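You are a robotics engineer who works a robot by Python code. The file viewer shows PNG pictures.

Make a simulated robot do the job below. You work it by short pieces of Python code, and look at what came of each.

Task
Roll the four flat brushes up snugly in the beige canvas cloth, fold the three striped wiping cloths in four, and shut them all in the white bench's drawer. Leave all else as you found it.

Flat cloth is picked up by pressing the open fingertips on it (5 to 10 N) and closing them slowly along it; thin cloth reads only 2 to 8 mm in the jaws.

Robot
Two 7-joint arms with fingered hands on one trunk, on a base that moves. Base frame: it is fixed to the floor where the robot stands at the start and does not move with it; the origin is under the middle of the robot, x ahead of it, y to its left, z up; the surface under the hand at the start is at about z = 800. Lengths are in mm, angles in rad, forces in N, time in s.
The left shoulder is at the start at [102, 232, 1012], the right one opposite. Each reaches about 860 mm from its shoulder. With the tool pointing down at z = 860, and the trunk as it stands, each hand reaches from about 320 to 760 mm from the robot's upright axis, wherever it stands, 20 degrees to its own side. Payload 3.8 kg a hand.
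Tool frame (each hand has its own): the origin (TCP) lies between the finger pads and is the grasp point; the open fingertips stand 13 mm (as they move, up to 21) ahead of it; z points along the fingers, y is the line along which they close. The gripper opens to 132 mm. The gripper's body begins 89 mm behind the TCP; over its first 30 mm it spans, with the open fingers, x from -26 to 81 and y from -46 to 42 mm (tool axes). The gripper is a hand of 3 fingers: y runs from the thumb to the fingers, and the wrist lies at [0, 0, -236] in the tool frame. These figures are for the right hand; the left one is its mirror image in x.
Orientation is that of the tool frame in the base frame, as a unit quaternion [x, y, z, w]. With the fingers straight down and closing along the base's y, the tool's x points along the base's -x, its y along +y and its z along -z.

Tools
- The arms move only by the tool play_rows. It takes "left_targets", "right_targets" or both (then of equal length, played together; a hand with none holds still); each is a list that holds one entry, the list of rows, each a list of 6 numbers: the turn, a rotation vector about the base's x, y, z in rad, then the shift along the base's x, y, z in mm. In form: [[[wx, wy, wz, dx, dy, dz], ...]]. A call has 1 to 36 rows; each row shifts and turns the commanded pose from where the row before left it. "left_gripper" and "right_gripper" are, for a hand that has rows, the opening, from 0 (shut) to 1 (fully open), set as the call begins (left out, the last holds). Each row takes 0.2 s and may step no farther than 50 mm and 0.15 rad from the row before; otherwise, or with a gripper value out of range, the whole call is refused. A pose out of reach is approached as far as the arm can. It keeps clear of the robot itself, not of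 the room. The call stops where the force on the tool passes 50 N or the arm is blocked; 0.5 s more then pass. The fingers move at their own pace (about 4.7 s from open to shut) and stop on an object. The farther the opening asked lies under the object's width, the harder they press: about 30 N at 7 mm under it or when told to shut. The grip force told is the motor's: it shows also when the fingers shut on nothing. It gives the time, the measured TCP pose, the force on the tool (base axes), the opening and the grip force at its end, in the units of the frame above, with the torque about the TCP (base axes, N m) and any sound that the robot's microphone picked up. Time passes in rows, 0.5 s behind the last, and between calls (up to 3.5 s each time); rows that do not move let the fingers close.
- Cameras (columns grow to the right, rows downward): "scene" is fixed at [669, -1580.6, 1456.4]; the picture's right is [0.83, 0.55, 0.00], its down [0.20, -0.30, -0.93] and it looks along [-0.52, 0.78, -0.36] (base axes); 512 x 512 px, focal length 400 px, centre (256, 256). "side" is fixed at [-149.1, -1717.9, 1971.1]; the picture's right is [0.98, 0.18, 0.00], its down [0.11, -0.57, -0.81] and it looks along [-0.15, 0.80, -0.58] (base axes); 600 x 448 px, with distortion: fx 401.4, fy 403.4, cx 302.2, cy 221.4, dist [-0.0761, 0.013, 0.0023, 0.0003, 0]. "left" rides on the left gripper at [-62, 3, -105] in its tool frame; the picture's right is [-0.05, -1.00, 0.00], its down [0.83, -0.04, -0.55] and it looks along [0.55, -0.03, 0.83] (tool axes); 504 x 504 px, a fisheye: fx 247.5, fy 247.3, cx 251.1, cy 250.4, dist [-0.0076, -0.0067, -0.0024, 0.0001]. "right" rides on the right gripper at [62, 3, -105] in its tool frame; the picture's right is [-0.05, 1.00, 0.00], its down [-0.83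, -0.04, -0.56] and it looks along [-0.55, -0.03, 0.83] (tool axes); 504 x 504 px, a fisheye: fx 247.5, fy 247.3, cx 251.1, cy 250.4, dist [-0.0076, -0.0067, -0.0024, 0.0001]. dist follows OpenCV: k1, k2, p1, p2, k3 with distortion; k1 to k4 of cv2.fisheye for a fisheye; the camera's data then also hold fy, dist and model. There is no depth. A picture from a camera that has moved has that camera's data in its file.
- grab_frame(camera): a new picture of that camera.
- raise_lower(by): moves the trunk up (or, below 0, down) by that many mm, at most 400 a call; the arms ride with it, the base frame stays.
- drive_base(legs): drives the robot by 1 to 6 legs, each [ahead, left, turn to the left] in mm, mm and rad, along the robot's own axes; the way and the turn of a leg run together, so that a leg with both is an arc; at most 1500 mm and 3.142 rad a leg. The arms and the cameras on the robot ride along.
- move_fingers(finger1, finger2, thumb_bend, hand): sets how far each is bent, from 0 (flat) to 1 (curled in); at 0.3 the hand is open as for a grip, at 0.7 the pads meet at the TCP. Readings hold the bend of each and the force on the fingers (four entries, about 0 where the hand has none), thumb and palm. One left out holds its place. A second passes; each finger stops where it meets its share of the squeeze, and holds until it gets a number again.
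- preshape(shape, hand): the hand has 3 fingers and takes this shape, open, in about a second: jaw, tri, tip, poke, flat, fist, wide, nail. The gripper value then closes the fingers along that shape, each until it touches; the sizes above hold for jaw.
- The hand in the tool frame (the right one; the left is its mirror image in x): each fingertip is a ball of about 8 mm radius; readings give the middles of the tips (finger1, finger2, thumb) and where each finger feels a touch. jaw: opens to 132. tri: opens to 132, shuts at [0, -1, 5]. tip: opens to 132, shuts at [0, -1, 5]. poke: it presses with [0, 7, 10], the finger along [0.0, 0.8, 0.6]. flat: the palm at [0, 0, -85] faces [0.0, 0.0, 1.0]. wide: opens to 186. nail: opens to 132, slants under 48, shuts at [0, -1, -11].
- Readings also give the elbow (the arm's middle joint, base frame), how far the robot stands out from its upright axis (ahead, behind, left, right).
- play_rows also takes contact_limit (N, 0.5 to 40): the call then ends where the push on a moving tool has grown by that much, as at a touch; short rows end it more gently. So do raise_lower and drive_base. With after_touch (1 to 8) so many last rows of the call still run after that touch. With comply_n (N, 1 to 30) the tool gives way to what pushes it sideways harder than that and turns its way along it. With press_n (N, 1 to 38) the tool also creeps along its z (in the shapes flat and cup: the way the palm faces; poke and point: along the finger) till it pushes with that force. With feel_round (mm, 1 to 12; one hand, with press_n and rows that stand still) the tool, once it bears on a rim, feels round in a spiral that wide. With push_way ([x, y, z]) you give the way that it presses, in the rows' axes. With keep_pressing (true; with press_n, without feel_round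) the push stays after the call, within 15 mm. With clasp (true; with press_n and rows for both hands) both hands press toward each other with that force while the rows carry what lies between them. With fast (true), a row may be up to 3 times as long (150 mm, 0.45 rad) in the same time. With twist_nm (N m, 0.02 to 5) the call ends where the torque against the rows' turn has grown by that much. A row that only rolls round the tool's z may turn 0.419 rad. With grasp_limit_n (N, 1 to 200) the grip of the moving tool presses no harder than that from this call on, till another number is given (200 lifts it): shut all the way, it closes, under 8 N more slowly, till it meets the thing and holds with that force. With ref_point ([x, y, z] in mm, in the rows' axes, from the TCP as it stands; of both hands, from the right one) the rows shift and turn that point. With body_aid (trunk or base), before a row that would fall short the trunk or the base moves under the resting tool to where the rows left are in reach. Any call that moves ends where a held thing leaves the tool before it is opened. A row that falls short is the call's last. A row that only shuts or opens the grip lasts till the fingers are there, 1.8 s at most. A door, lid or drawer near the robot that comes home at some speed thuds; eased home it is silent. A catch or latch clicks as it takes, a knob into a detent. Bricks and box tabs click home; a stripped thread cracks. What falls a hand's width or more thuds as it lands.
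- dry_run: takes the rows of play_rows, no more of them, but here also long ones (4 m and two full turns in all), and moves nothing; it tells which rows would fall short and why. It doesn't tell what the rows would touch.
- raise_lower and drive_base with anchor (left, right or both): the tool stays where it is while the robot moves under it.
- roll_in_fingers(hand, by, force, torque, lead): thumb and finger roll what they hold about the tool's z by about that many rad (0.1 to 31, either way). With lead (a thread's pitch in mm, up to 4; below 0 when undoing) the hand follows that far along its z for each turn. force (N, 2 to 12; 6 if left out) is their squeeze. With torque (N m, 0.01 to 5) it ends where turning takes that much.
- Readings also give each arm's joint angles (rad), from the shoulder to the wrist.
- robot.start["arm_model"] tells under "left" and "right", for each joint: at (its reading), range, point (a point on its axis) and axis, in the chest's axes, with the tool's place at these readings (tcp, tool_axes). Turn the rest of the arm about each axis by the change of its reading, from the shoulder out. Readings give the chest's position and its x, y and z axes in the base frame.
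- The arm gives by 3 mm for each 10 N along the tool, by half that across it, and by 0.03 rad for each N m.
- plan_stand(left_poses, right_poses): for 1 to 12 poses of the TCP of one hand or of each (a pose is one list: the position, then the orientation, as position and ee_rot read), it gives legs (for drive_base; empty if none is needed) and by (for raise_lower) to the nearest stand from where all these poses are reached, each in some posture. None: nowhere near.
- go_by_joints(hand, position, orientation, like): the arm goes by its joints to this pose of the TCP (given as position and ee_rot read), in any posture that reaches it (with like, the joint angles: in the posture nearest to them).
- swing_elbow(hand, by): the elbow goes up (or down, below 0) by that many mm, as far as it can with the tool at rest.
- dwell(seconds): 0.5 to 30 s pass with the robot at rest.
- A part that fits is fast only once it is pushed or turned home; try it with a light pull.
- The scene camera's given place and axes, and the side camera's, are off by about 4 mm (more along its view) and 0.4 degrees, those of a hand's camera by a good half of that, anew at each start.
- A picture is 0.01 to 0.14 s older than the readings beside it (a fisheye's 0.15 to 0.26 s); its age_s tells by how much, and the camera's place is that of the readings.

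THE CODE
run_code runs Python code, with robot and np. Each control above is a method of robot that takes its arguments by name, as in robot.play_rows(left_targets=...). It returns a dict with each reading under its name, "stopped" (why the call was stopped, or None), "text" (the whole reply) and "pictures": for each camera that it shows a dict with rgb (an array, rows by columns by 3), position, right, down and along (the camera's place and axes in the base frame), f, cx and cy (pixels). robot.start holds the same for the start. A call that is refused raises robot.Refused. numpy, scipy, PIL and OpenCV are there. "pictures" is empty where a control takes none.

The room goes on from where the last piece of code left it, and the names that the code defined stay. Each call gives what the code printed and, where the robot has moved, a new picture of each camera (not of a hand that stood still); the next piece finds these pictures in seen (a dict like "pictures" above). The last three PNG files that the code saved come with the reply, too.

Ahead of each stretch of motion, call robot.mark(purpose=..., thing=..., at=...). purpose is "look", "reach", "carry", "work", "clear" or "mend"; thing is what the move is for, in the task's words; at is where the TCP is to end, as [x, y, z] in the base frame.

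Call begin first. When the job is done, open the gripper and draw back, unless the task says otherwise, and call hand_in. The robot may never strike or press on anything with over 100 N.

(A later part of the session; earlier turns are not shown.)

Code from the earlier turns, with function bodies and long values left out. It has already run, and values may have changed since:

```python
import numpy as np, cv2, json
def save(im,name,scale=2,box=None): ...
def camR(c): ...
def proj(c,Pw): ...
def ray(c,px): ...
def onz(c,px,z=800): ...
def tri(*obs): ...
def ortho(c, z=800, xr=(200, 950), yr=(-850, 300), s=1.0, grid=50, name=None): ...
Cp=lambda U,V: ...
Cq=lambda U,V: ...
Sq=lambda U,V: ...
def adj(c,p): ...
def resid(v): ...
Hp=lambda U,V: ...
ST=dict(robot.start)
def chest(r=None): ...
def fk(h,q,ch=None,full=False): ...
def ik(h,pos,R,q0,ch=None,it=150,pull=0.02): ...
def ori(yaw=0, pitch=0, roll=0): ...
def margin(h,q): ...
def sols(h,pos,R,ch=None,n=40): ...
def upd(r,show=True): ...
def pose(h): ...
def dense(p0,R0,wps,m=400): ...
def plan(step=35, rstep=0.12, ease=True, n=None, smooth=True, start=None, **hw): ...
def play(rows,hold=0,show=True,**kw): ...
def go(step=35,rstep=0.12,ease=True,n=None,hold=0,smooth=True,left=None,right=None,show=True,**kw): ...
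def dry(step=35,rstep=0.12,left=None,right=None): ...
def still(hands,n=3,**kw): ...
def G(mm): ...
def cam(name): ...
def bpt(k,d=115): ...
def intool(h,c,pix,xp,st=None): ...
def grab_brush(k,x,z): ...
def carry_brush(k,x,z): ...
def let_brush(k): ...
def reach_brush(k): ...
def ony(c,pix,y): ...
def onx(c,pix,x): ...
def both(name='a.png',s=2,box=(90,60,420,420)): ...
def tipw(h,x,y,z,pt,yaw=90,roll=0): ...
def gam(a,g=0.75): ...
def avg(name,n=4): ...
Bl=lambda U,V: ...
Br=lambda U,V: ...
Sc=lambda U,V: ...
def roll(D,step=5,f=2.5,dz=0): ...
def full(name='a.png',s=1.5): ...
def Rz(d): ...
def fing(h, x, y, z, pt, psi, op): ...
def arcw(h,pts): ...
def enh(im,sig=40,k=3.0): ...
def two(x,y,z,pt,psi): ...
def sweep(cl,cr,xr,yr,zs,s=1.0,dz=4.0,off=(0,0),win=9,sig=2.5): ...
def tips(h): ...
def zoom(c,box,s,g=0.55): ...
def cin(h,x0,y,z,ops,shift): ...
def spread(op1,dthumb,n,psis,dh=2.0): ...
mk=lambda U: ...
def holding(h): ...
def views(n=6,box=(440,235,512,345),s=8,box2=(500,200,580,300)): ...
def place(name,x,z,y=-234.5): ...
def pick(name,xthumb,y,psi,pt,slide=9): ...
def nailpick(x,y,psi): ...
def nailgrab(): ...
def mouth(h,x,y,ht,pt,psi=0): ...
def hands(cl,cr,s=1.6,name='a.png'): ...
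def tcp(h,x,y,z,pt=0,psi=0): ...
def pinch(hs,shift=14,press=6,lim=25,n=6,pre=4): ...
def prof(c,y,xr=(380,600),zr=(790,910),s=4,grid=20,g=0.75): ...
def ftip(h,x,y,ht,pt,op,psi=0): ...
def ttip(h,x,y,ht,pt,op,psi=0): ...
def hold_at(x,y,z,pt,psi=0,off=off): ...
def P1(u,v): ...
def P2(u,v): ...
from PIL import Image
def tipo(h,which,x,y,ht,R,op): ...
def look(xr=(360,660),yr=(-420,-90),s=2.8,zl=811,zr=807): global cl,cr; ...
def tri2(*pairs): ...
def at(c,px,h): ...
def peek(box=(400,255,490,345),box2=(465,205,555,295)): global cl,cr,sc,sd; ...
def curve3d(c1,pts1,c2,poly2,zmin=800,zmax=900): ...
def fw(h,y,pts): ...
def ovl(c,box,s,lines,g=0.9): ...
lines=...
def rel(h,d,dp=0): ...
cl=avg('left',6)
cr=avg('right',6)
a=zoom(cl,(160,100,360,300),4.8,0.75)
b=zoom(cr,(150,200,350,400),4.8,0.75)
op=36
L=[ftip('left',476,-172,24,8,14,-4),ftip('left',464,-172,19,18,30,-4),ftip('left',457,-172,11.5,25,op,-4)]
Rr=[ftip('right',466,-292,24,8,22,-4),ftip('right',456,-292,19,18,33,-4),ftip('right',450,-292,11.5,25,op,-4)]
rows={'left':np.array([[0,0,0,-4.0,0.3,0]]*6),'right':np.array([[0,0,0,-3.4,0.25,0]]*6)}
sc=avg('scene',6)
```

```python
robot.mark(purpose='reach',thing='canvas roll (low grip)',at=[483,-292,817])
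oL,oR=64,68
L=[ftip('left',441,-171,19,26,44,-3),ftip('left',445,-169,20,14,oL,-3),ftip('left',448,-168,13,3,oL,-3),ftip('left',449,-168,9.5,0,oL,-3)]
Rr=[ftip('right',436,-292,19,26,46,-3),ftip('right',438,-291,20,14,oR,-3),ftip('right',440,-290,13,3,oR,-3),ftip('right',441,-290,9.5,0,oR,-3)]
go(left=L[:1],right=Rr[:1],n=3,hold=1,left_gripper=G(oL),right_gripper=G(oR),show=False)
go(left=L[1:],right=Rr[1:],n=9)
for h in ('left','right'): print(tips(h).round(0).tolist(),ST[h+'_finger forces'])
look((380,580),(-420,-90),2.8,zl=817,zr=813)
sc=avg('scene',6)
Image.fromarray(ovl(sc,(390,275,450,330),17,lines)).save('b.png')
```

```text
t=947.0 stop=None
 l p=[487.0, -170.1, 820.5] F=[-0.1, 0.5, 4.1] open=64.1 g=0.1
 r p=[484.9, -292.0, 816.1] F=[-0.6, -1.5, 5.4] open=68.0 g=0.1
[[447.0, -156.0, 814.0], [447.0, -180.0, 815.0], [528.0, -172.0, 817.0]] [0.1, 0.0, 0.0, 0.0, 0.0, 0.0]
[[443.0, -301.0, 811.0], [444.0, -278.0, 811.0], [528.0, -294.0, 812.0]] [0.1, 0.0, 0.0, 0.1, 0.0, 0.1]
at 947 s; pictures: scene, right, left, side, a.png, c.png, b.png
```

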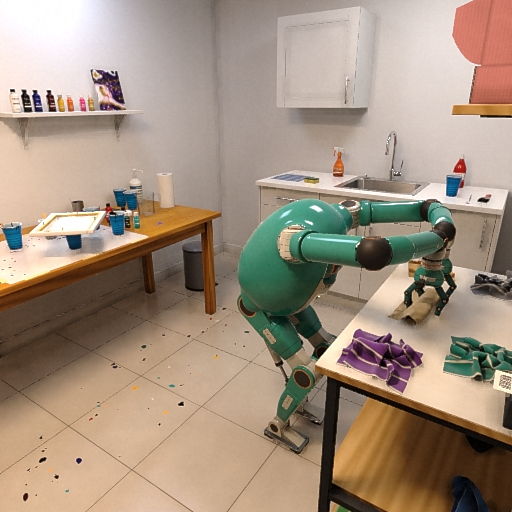

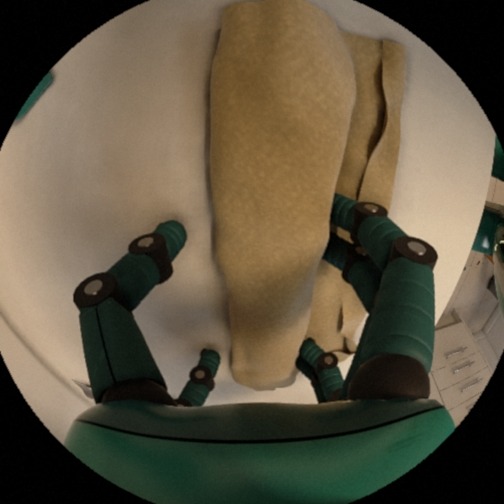

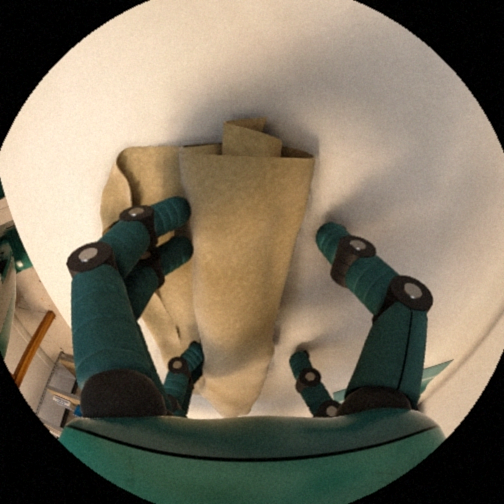

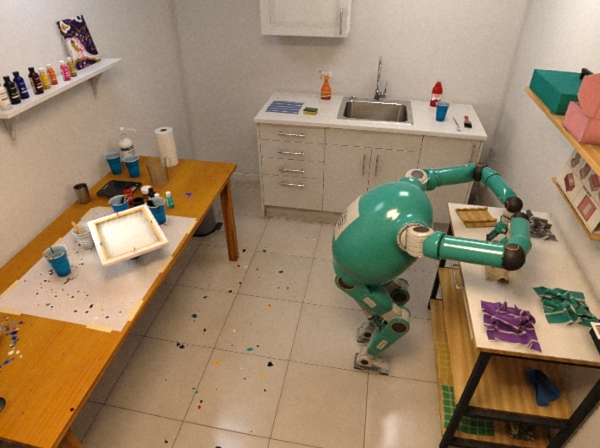

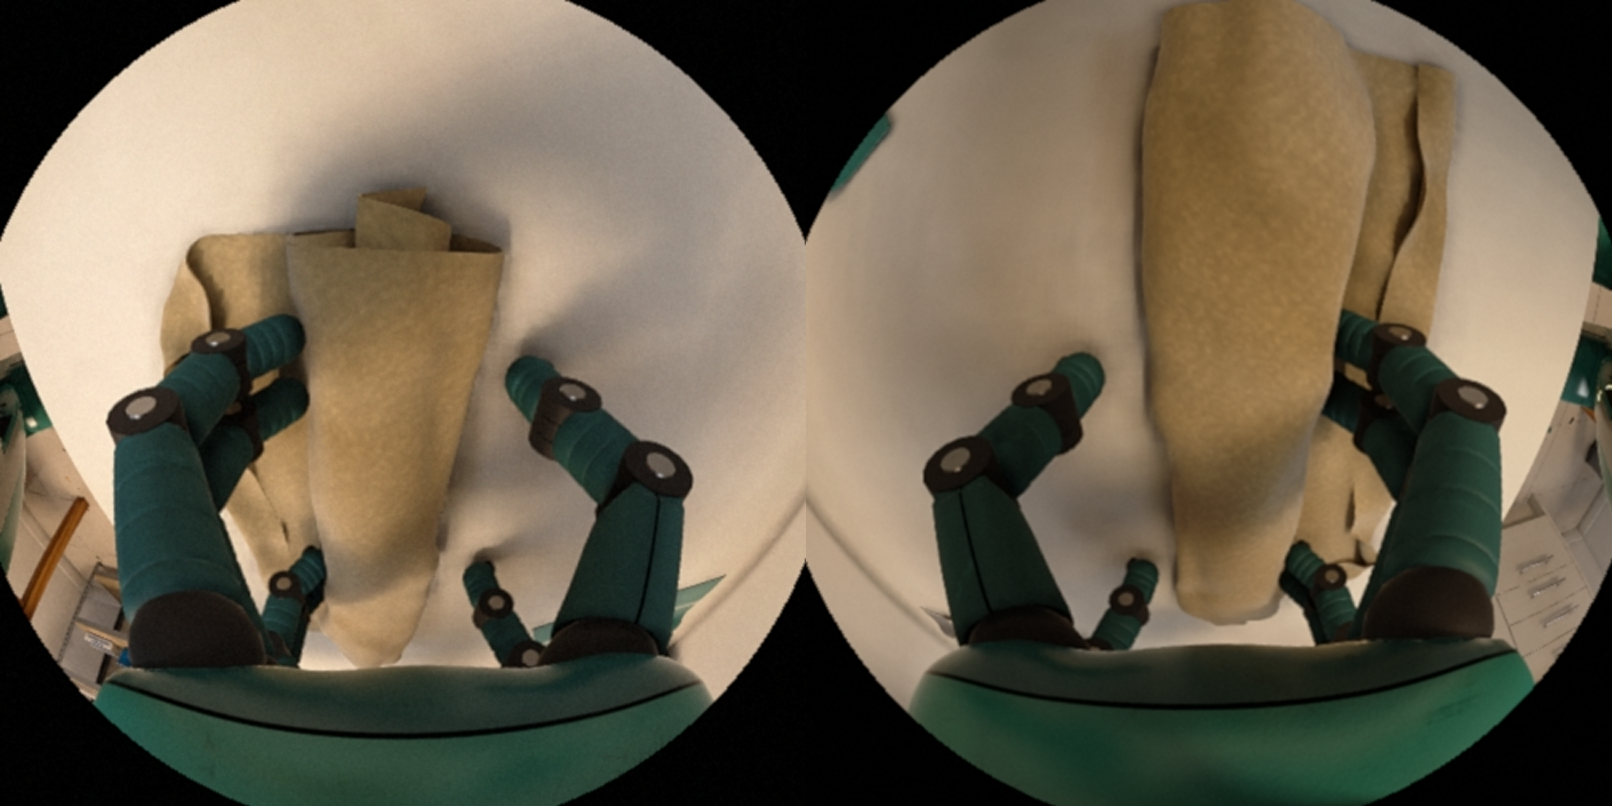

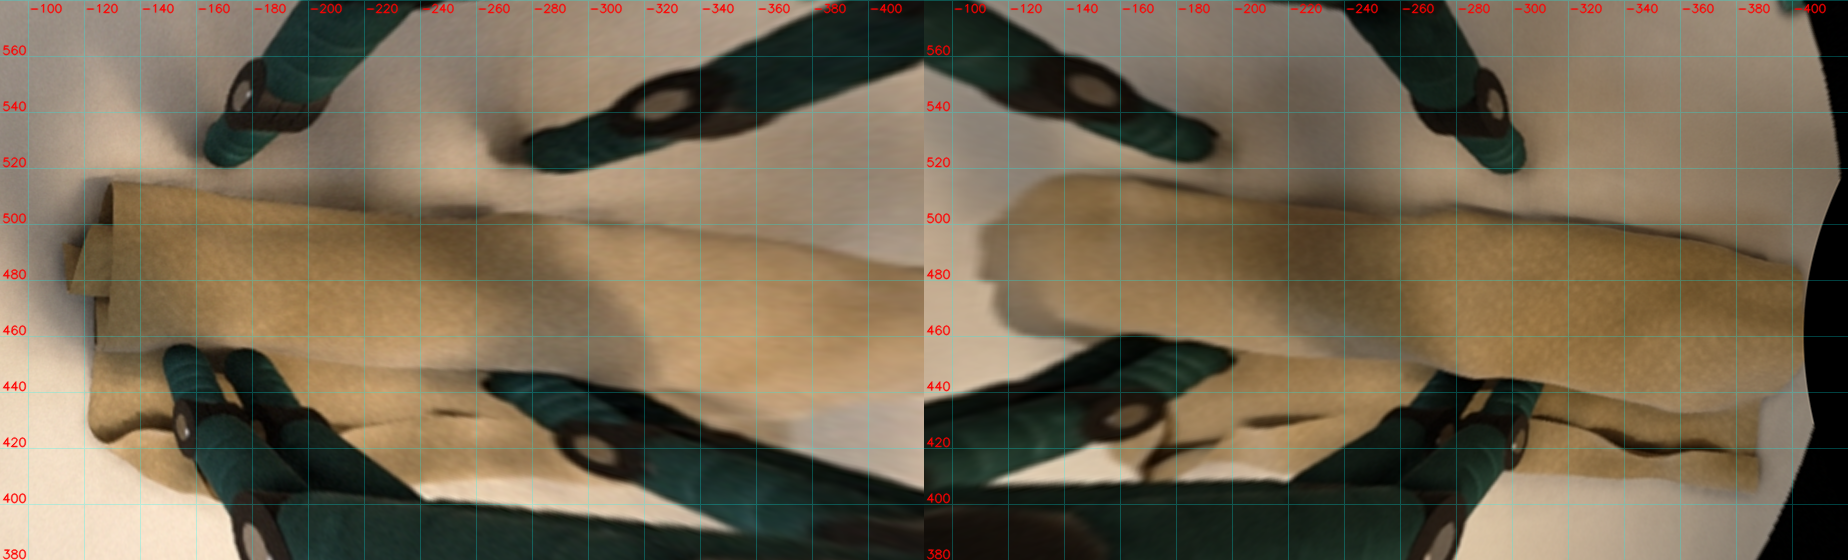

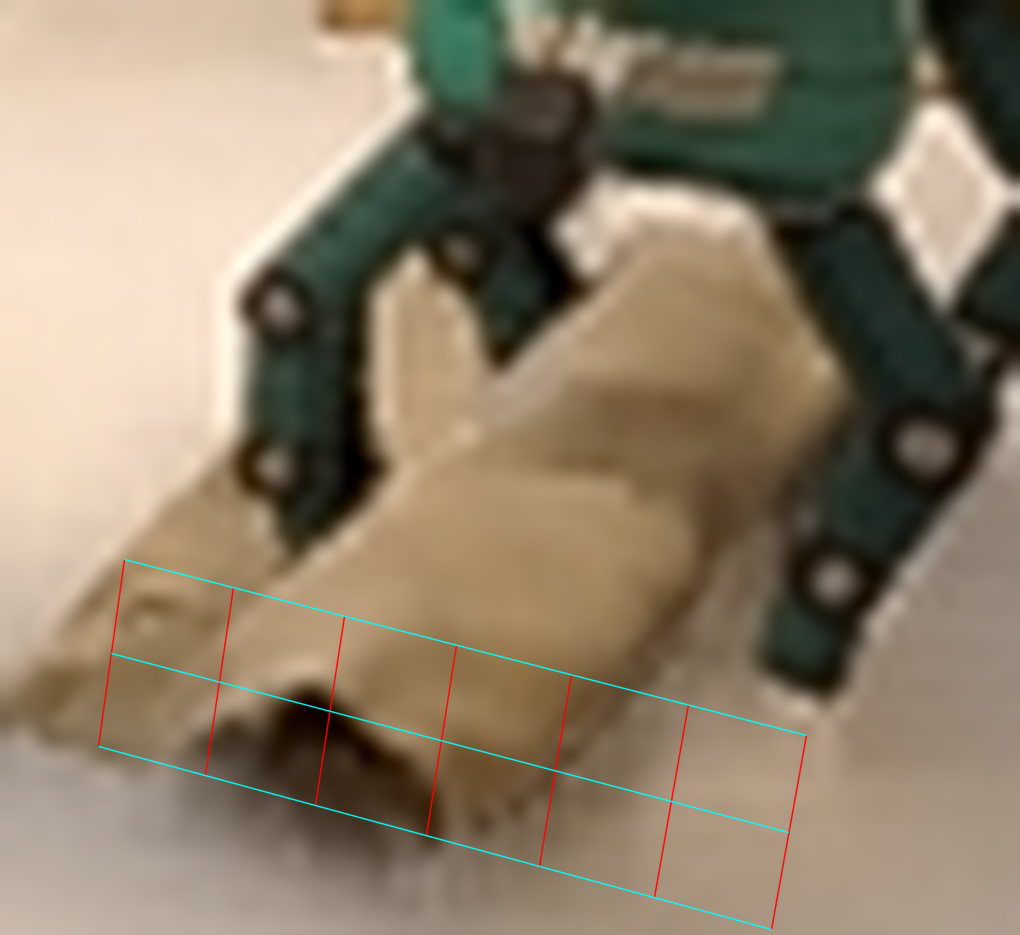

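```python
robot.mark(purpose='work',thing='canvas roll (low grip)',at=[472,-291,817])
rows={'left':np.array([[0,0,0,-16/7,0.12,0.15]]*7+[[0]*6]*3),'right':np.array([[0,0,0,-13/6,0.12,0.2]]*6+[[0]*6]*4)}
play(rows,left_gripper=0,right_gripper=0,grasp_limit_n=9)
for h in ('left','right'): print(tips(h).round(0).tolist(),ST[h+'_finger forces'],holding(h))
look((380,580),(-420,-90),2.8,zl=817,zr=813)
sc=avg('scene',6)
Image.fromarray(ovl(sc,(390,275,450,330),17,lines)).save('b.png')
```

```text
t=949.5 stop=None
 l p=[470.5, -169.4, 821.1] F=[-1.6, -0.7, 4.9] open=29.6 g=7.0
 r p=[471.4, -291.5, 816.6] F=[-1.3, -0.1, 3.6] open=36.9 g=0.0
[[451.0, -156.0, 814.0], [450.0, -181.0, 815.0], [500.0, -171.0, 816.0]] [0.0, 0.1, 0.0, 0.0, 0.5, 0.0] 49.0
[[446.0, -302.0, 811.0], [449.0, -278.0, 809.0], [504.0, -293.0, 812.0]] [0.0, 0.0, 0.0, 0.1, 0.2, 0.0] 56.1
at 956 s; pictures: scene, right, left, side, a.png, c.png, b.png
```

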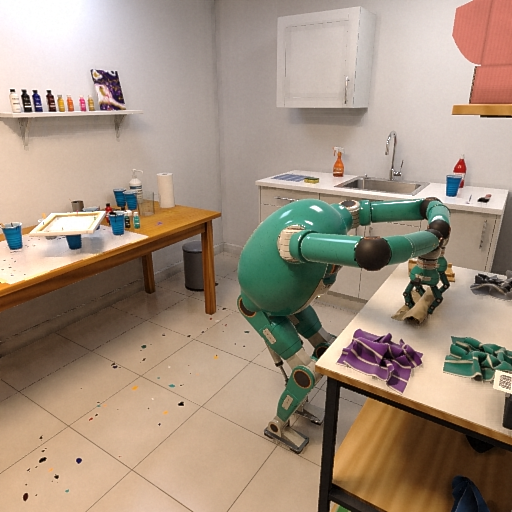

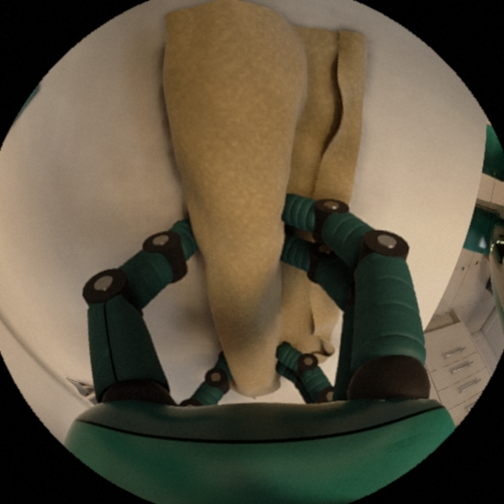

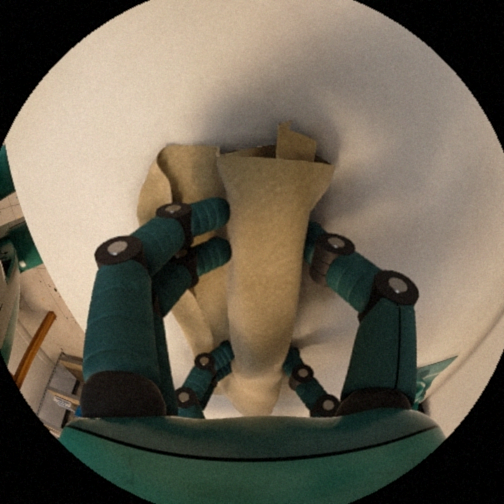

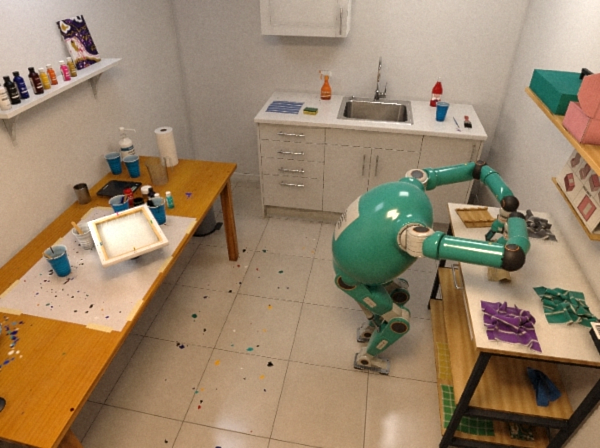

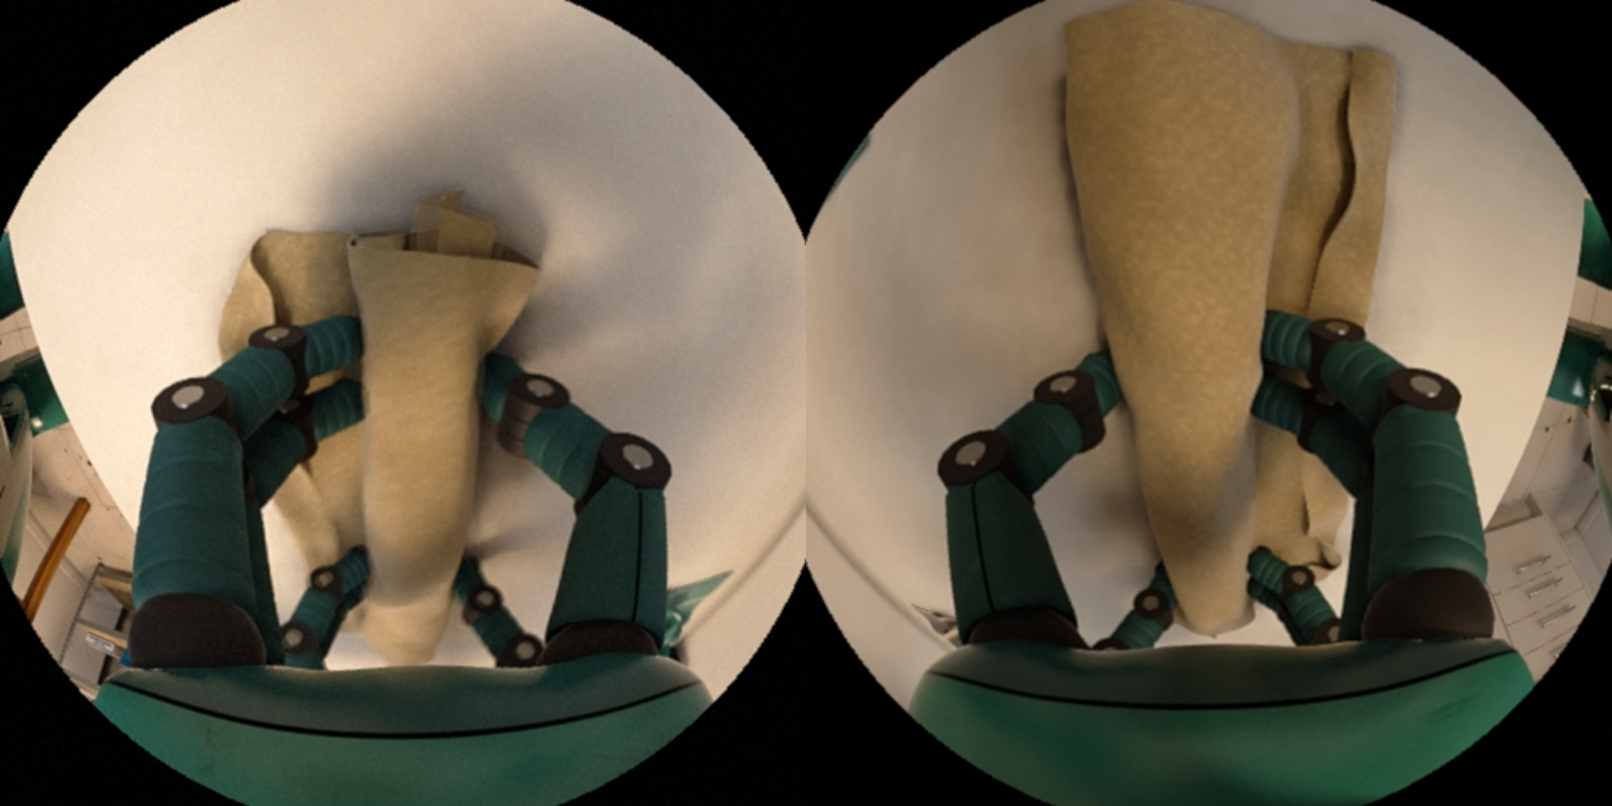

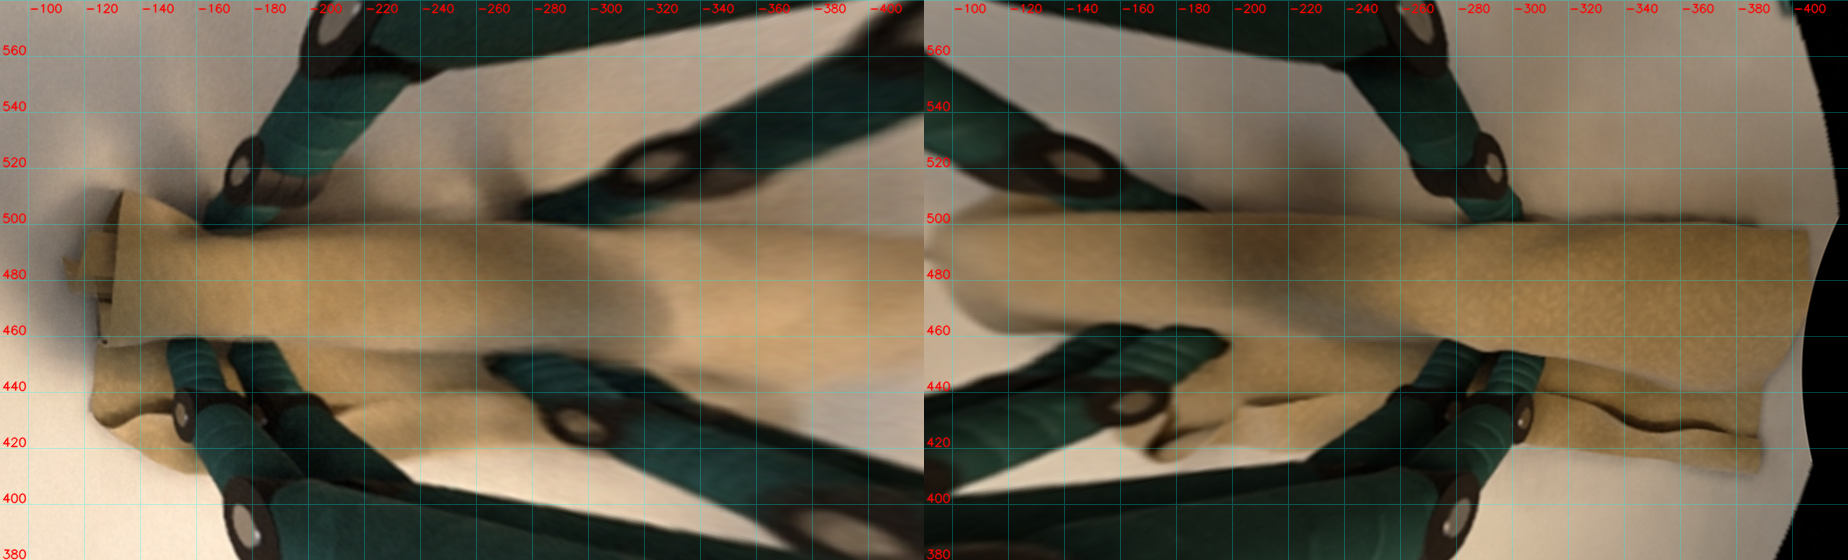

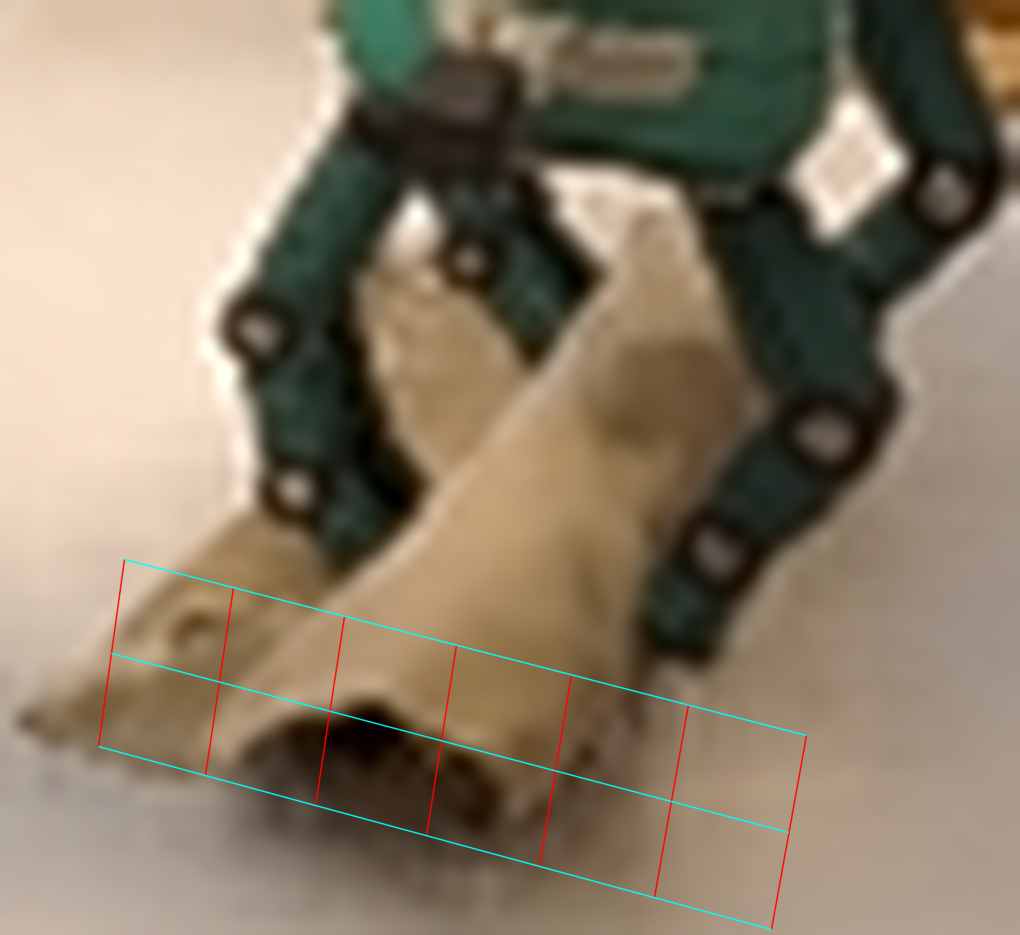

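```python
robot.mark(purpose='work',thing='canvas roll (turn onto its tail)',at=[474,-291,832])
rows={h:np.array([[0,0,0,0,0,1.0],[0,0,0,0.5,0,2.5],[0,0,0,0.5,0,3.5],[0,0,0,1,0,4],[0,0,0,1,0,4],[0]*6]) for h in ('left','right')}
play(rows)
for h in ('left','right'): print(tips(h).round(0).tolist(),ST[h+'_finger forces'],holding(h))
look((380,580),(-420,-90),2.8,zl=830,zr=826)
sc=avg('scene',6)
Image.fromarray(ovl(sc,(390,275,450,330),17,lines)).save('b.png')
```

```text
t=957.7 stop=None
 l p=[474.1, -169.3, 834.9] F=[-0.4, -0.4, 1.5] open=18.5 g=9.8
 r p=[475.2, -292.3, 830.0] F=[-0.2, -0.8, 0.0] open=29.2 g=5.4
[[465.0, -157.0, 832.0], [464.0, -180.0, 832.0], [489.0, -170.0, 833.0]] [0.0, 0.1, 0.0, 0.1, 0.0, 0.0] 25.1
[[459.0, -303.0, 825.0], [463.0, -280.0, 826.0], [503.0, -294.0, 827.0]] [0.0, 0.0, 0.0, 0.0, 0.6, 0.0] 42.1
at 967 s; pictures: scene, right, left, side, a.png, c.png, b.png
```

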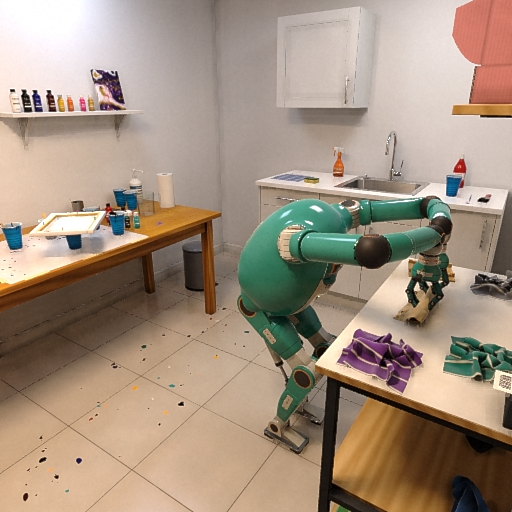

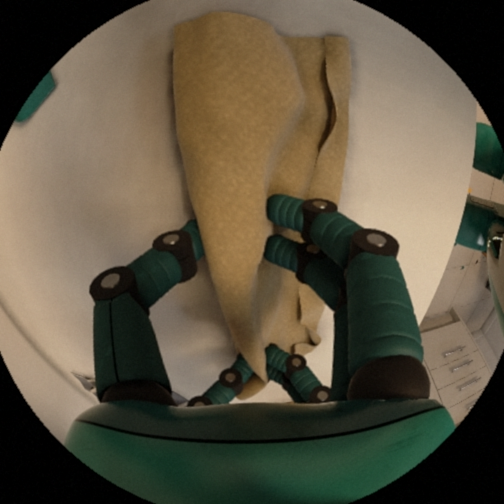

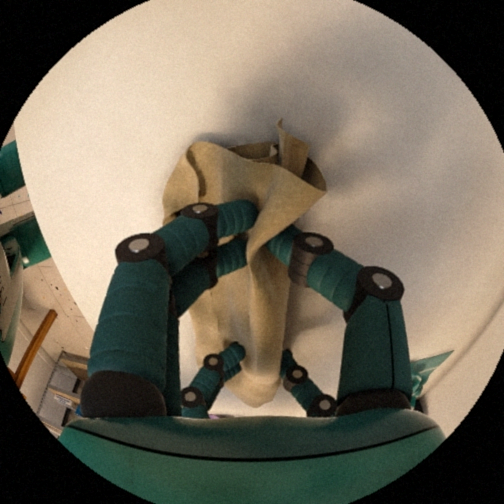

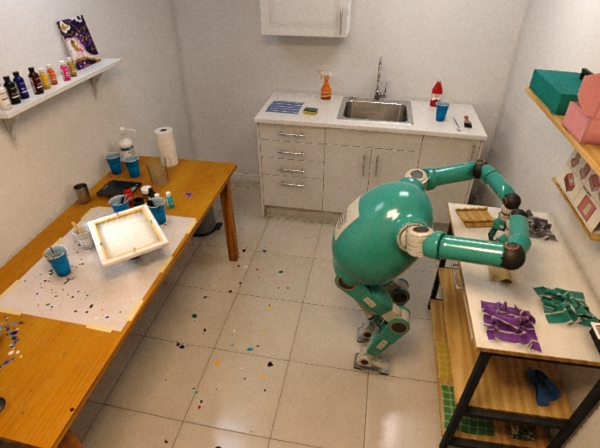

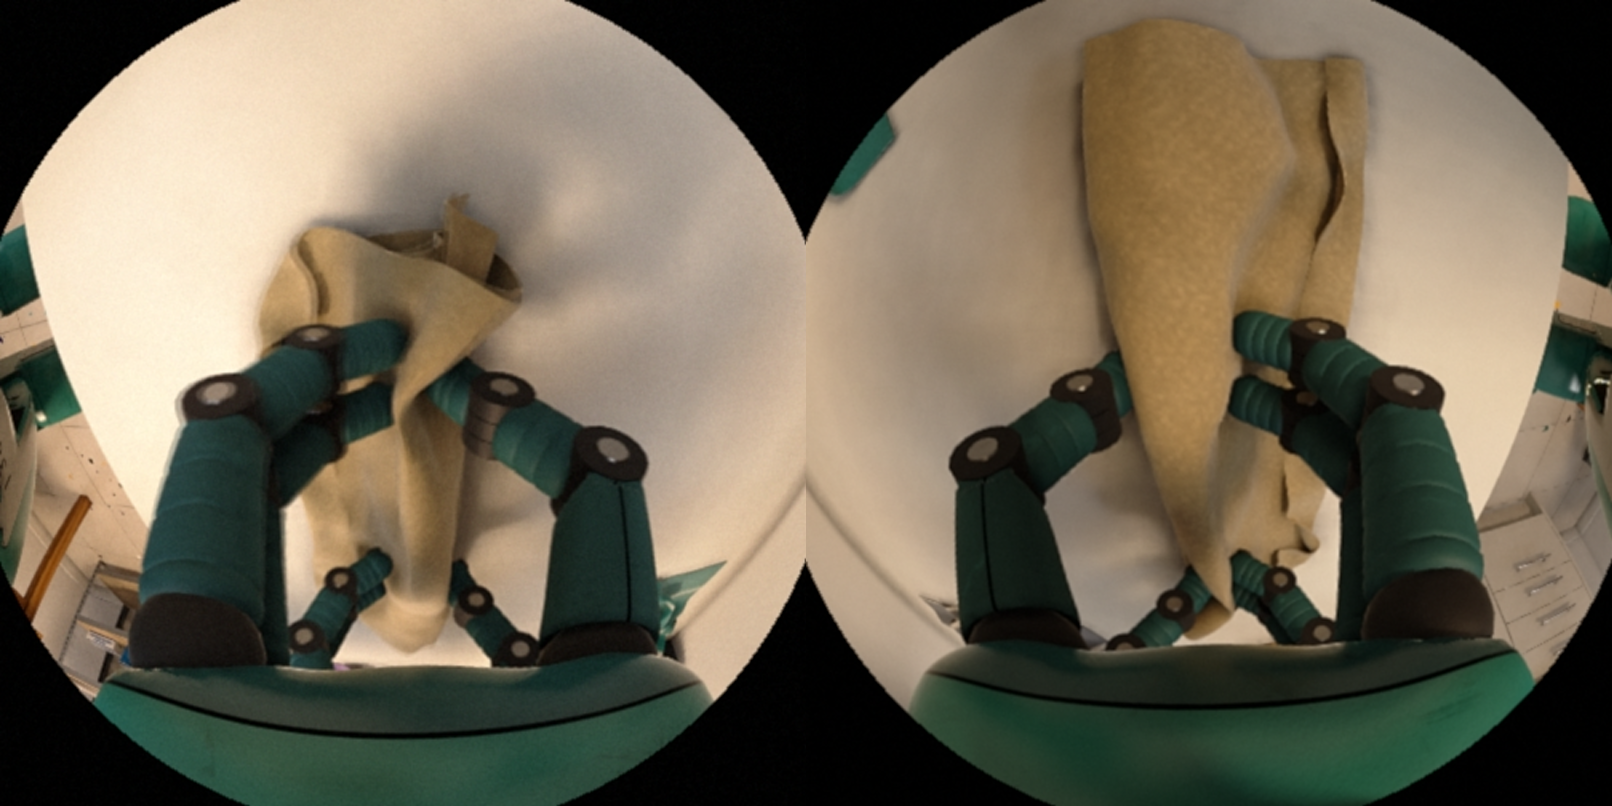

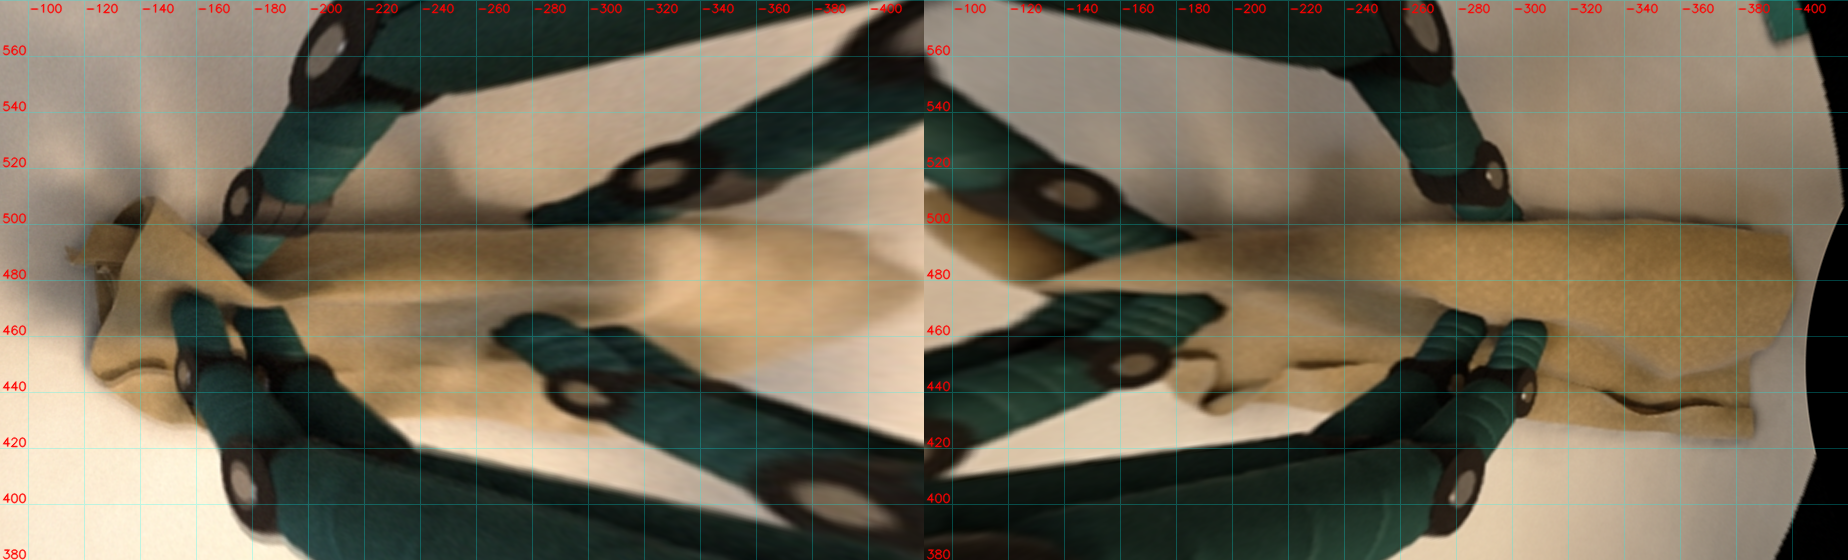

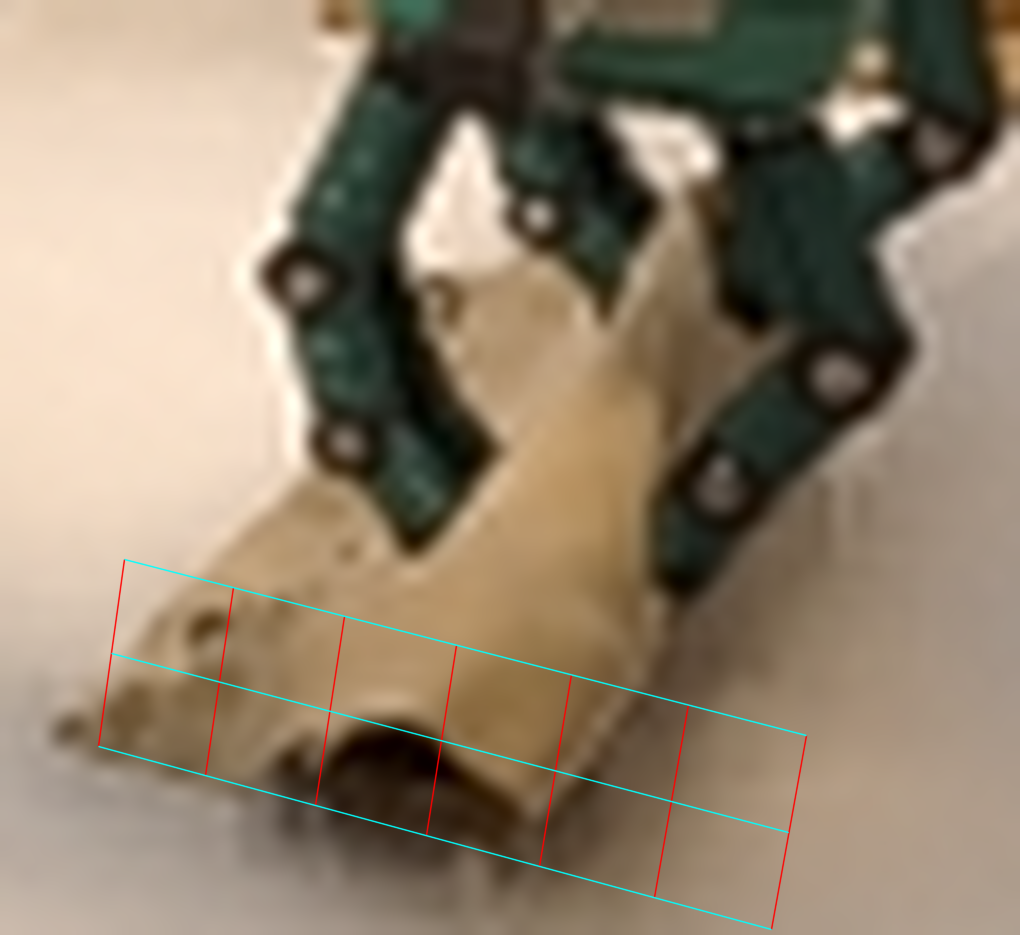

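```python
cl=avg('left',1); cr=avg('right',1)
a=zoom(cl,(160,100,360,300),4.8,0.75); b=zoom(cr,(150,200,350,400),4.8,0.75)
Image.fromarray(np.hstack([a,b])).save('a.png')
r=robot.grab_frame(camera='left')
print([k for k in r.keys()])
print(r['text'][:1500])
```

```text
['stopped', 'text', 'taken', 'pictures']
taken
at 971 s; pictures: a.png
```

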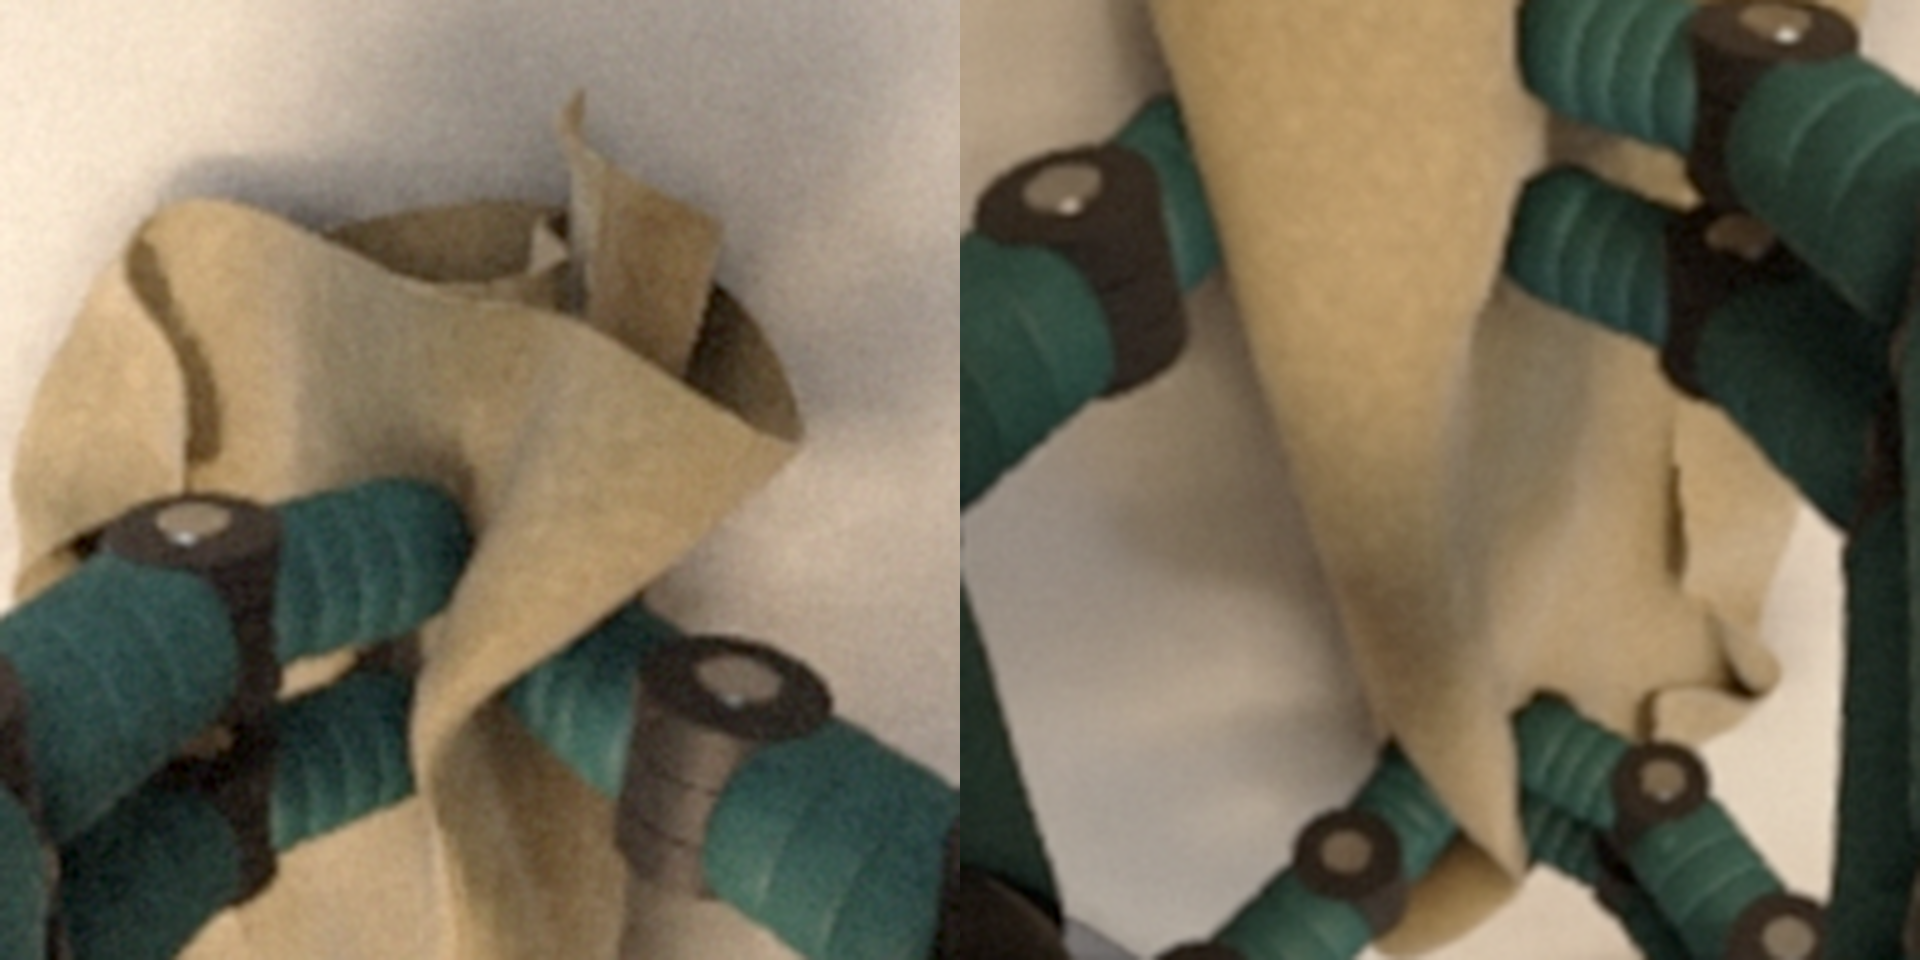

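```python
robot.mark(purpose='work',thing='canvas roll (turn onto its tail)',at=[490,-292,853])
pl,Rl=pose('left'); pr,Rr_=pose('right')
go(left=[tcp('left',488,-169.3,858,6,-3)],right=[tcp('right',489,-292.3,853,6,-3)],n=7)
for h in ('left','right'): print(tips(h).round(0).tolist(),ST[h+'_finger forces'],holding(h))
cl=avg('left',1); cr=avg('right',1); hands(cl,cr)
sc=avg('scene',3)
Image.fromarray(ovl(sc,(390,275,450,330),17,lines)).save('b.png')
```

```text
t=972.6 stop=None
 l p=[488.4, -169.5, 857.7] F=[-0.5, 0.4, 0.8] open=2.6 g=9.4
 r p=[488.6, -292.3, 852.7] F=[-0.5, -0.4, -0.4] open=7.5 g=8.7
[[485.0, -157.0, 853.0], [483.0, -181.0, 852.0], [500.0, -170.0, 855.0]] [0.1, 0.0, 0.0, 0.0, 0.0, 0.0] 16.0
[[487.0, -305.0, 849.0], [489.0, -281.0, 851.0], [502.0, -293.0, 852.0]] [0.0, 0.1, 0.0, 0.0, 0.0, 0.0] 14.4
at 973 s; pictures: scene, right, left, side, a.png, b.png
```

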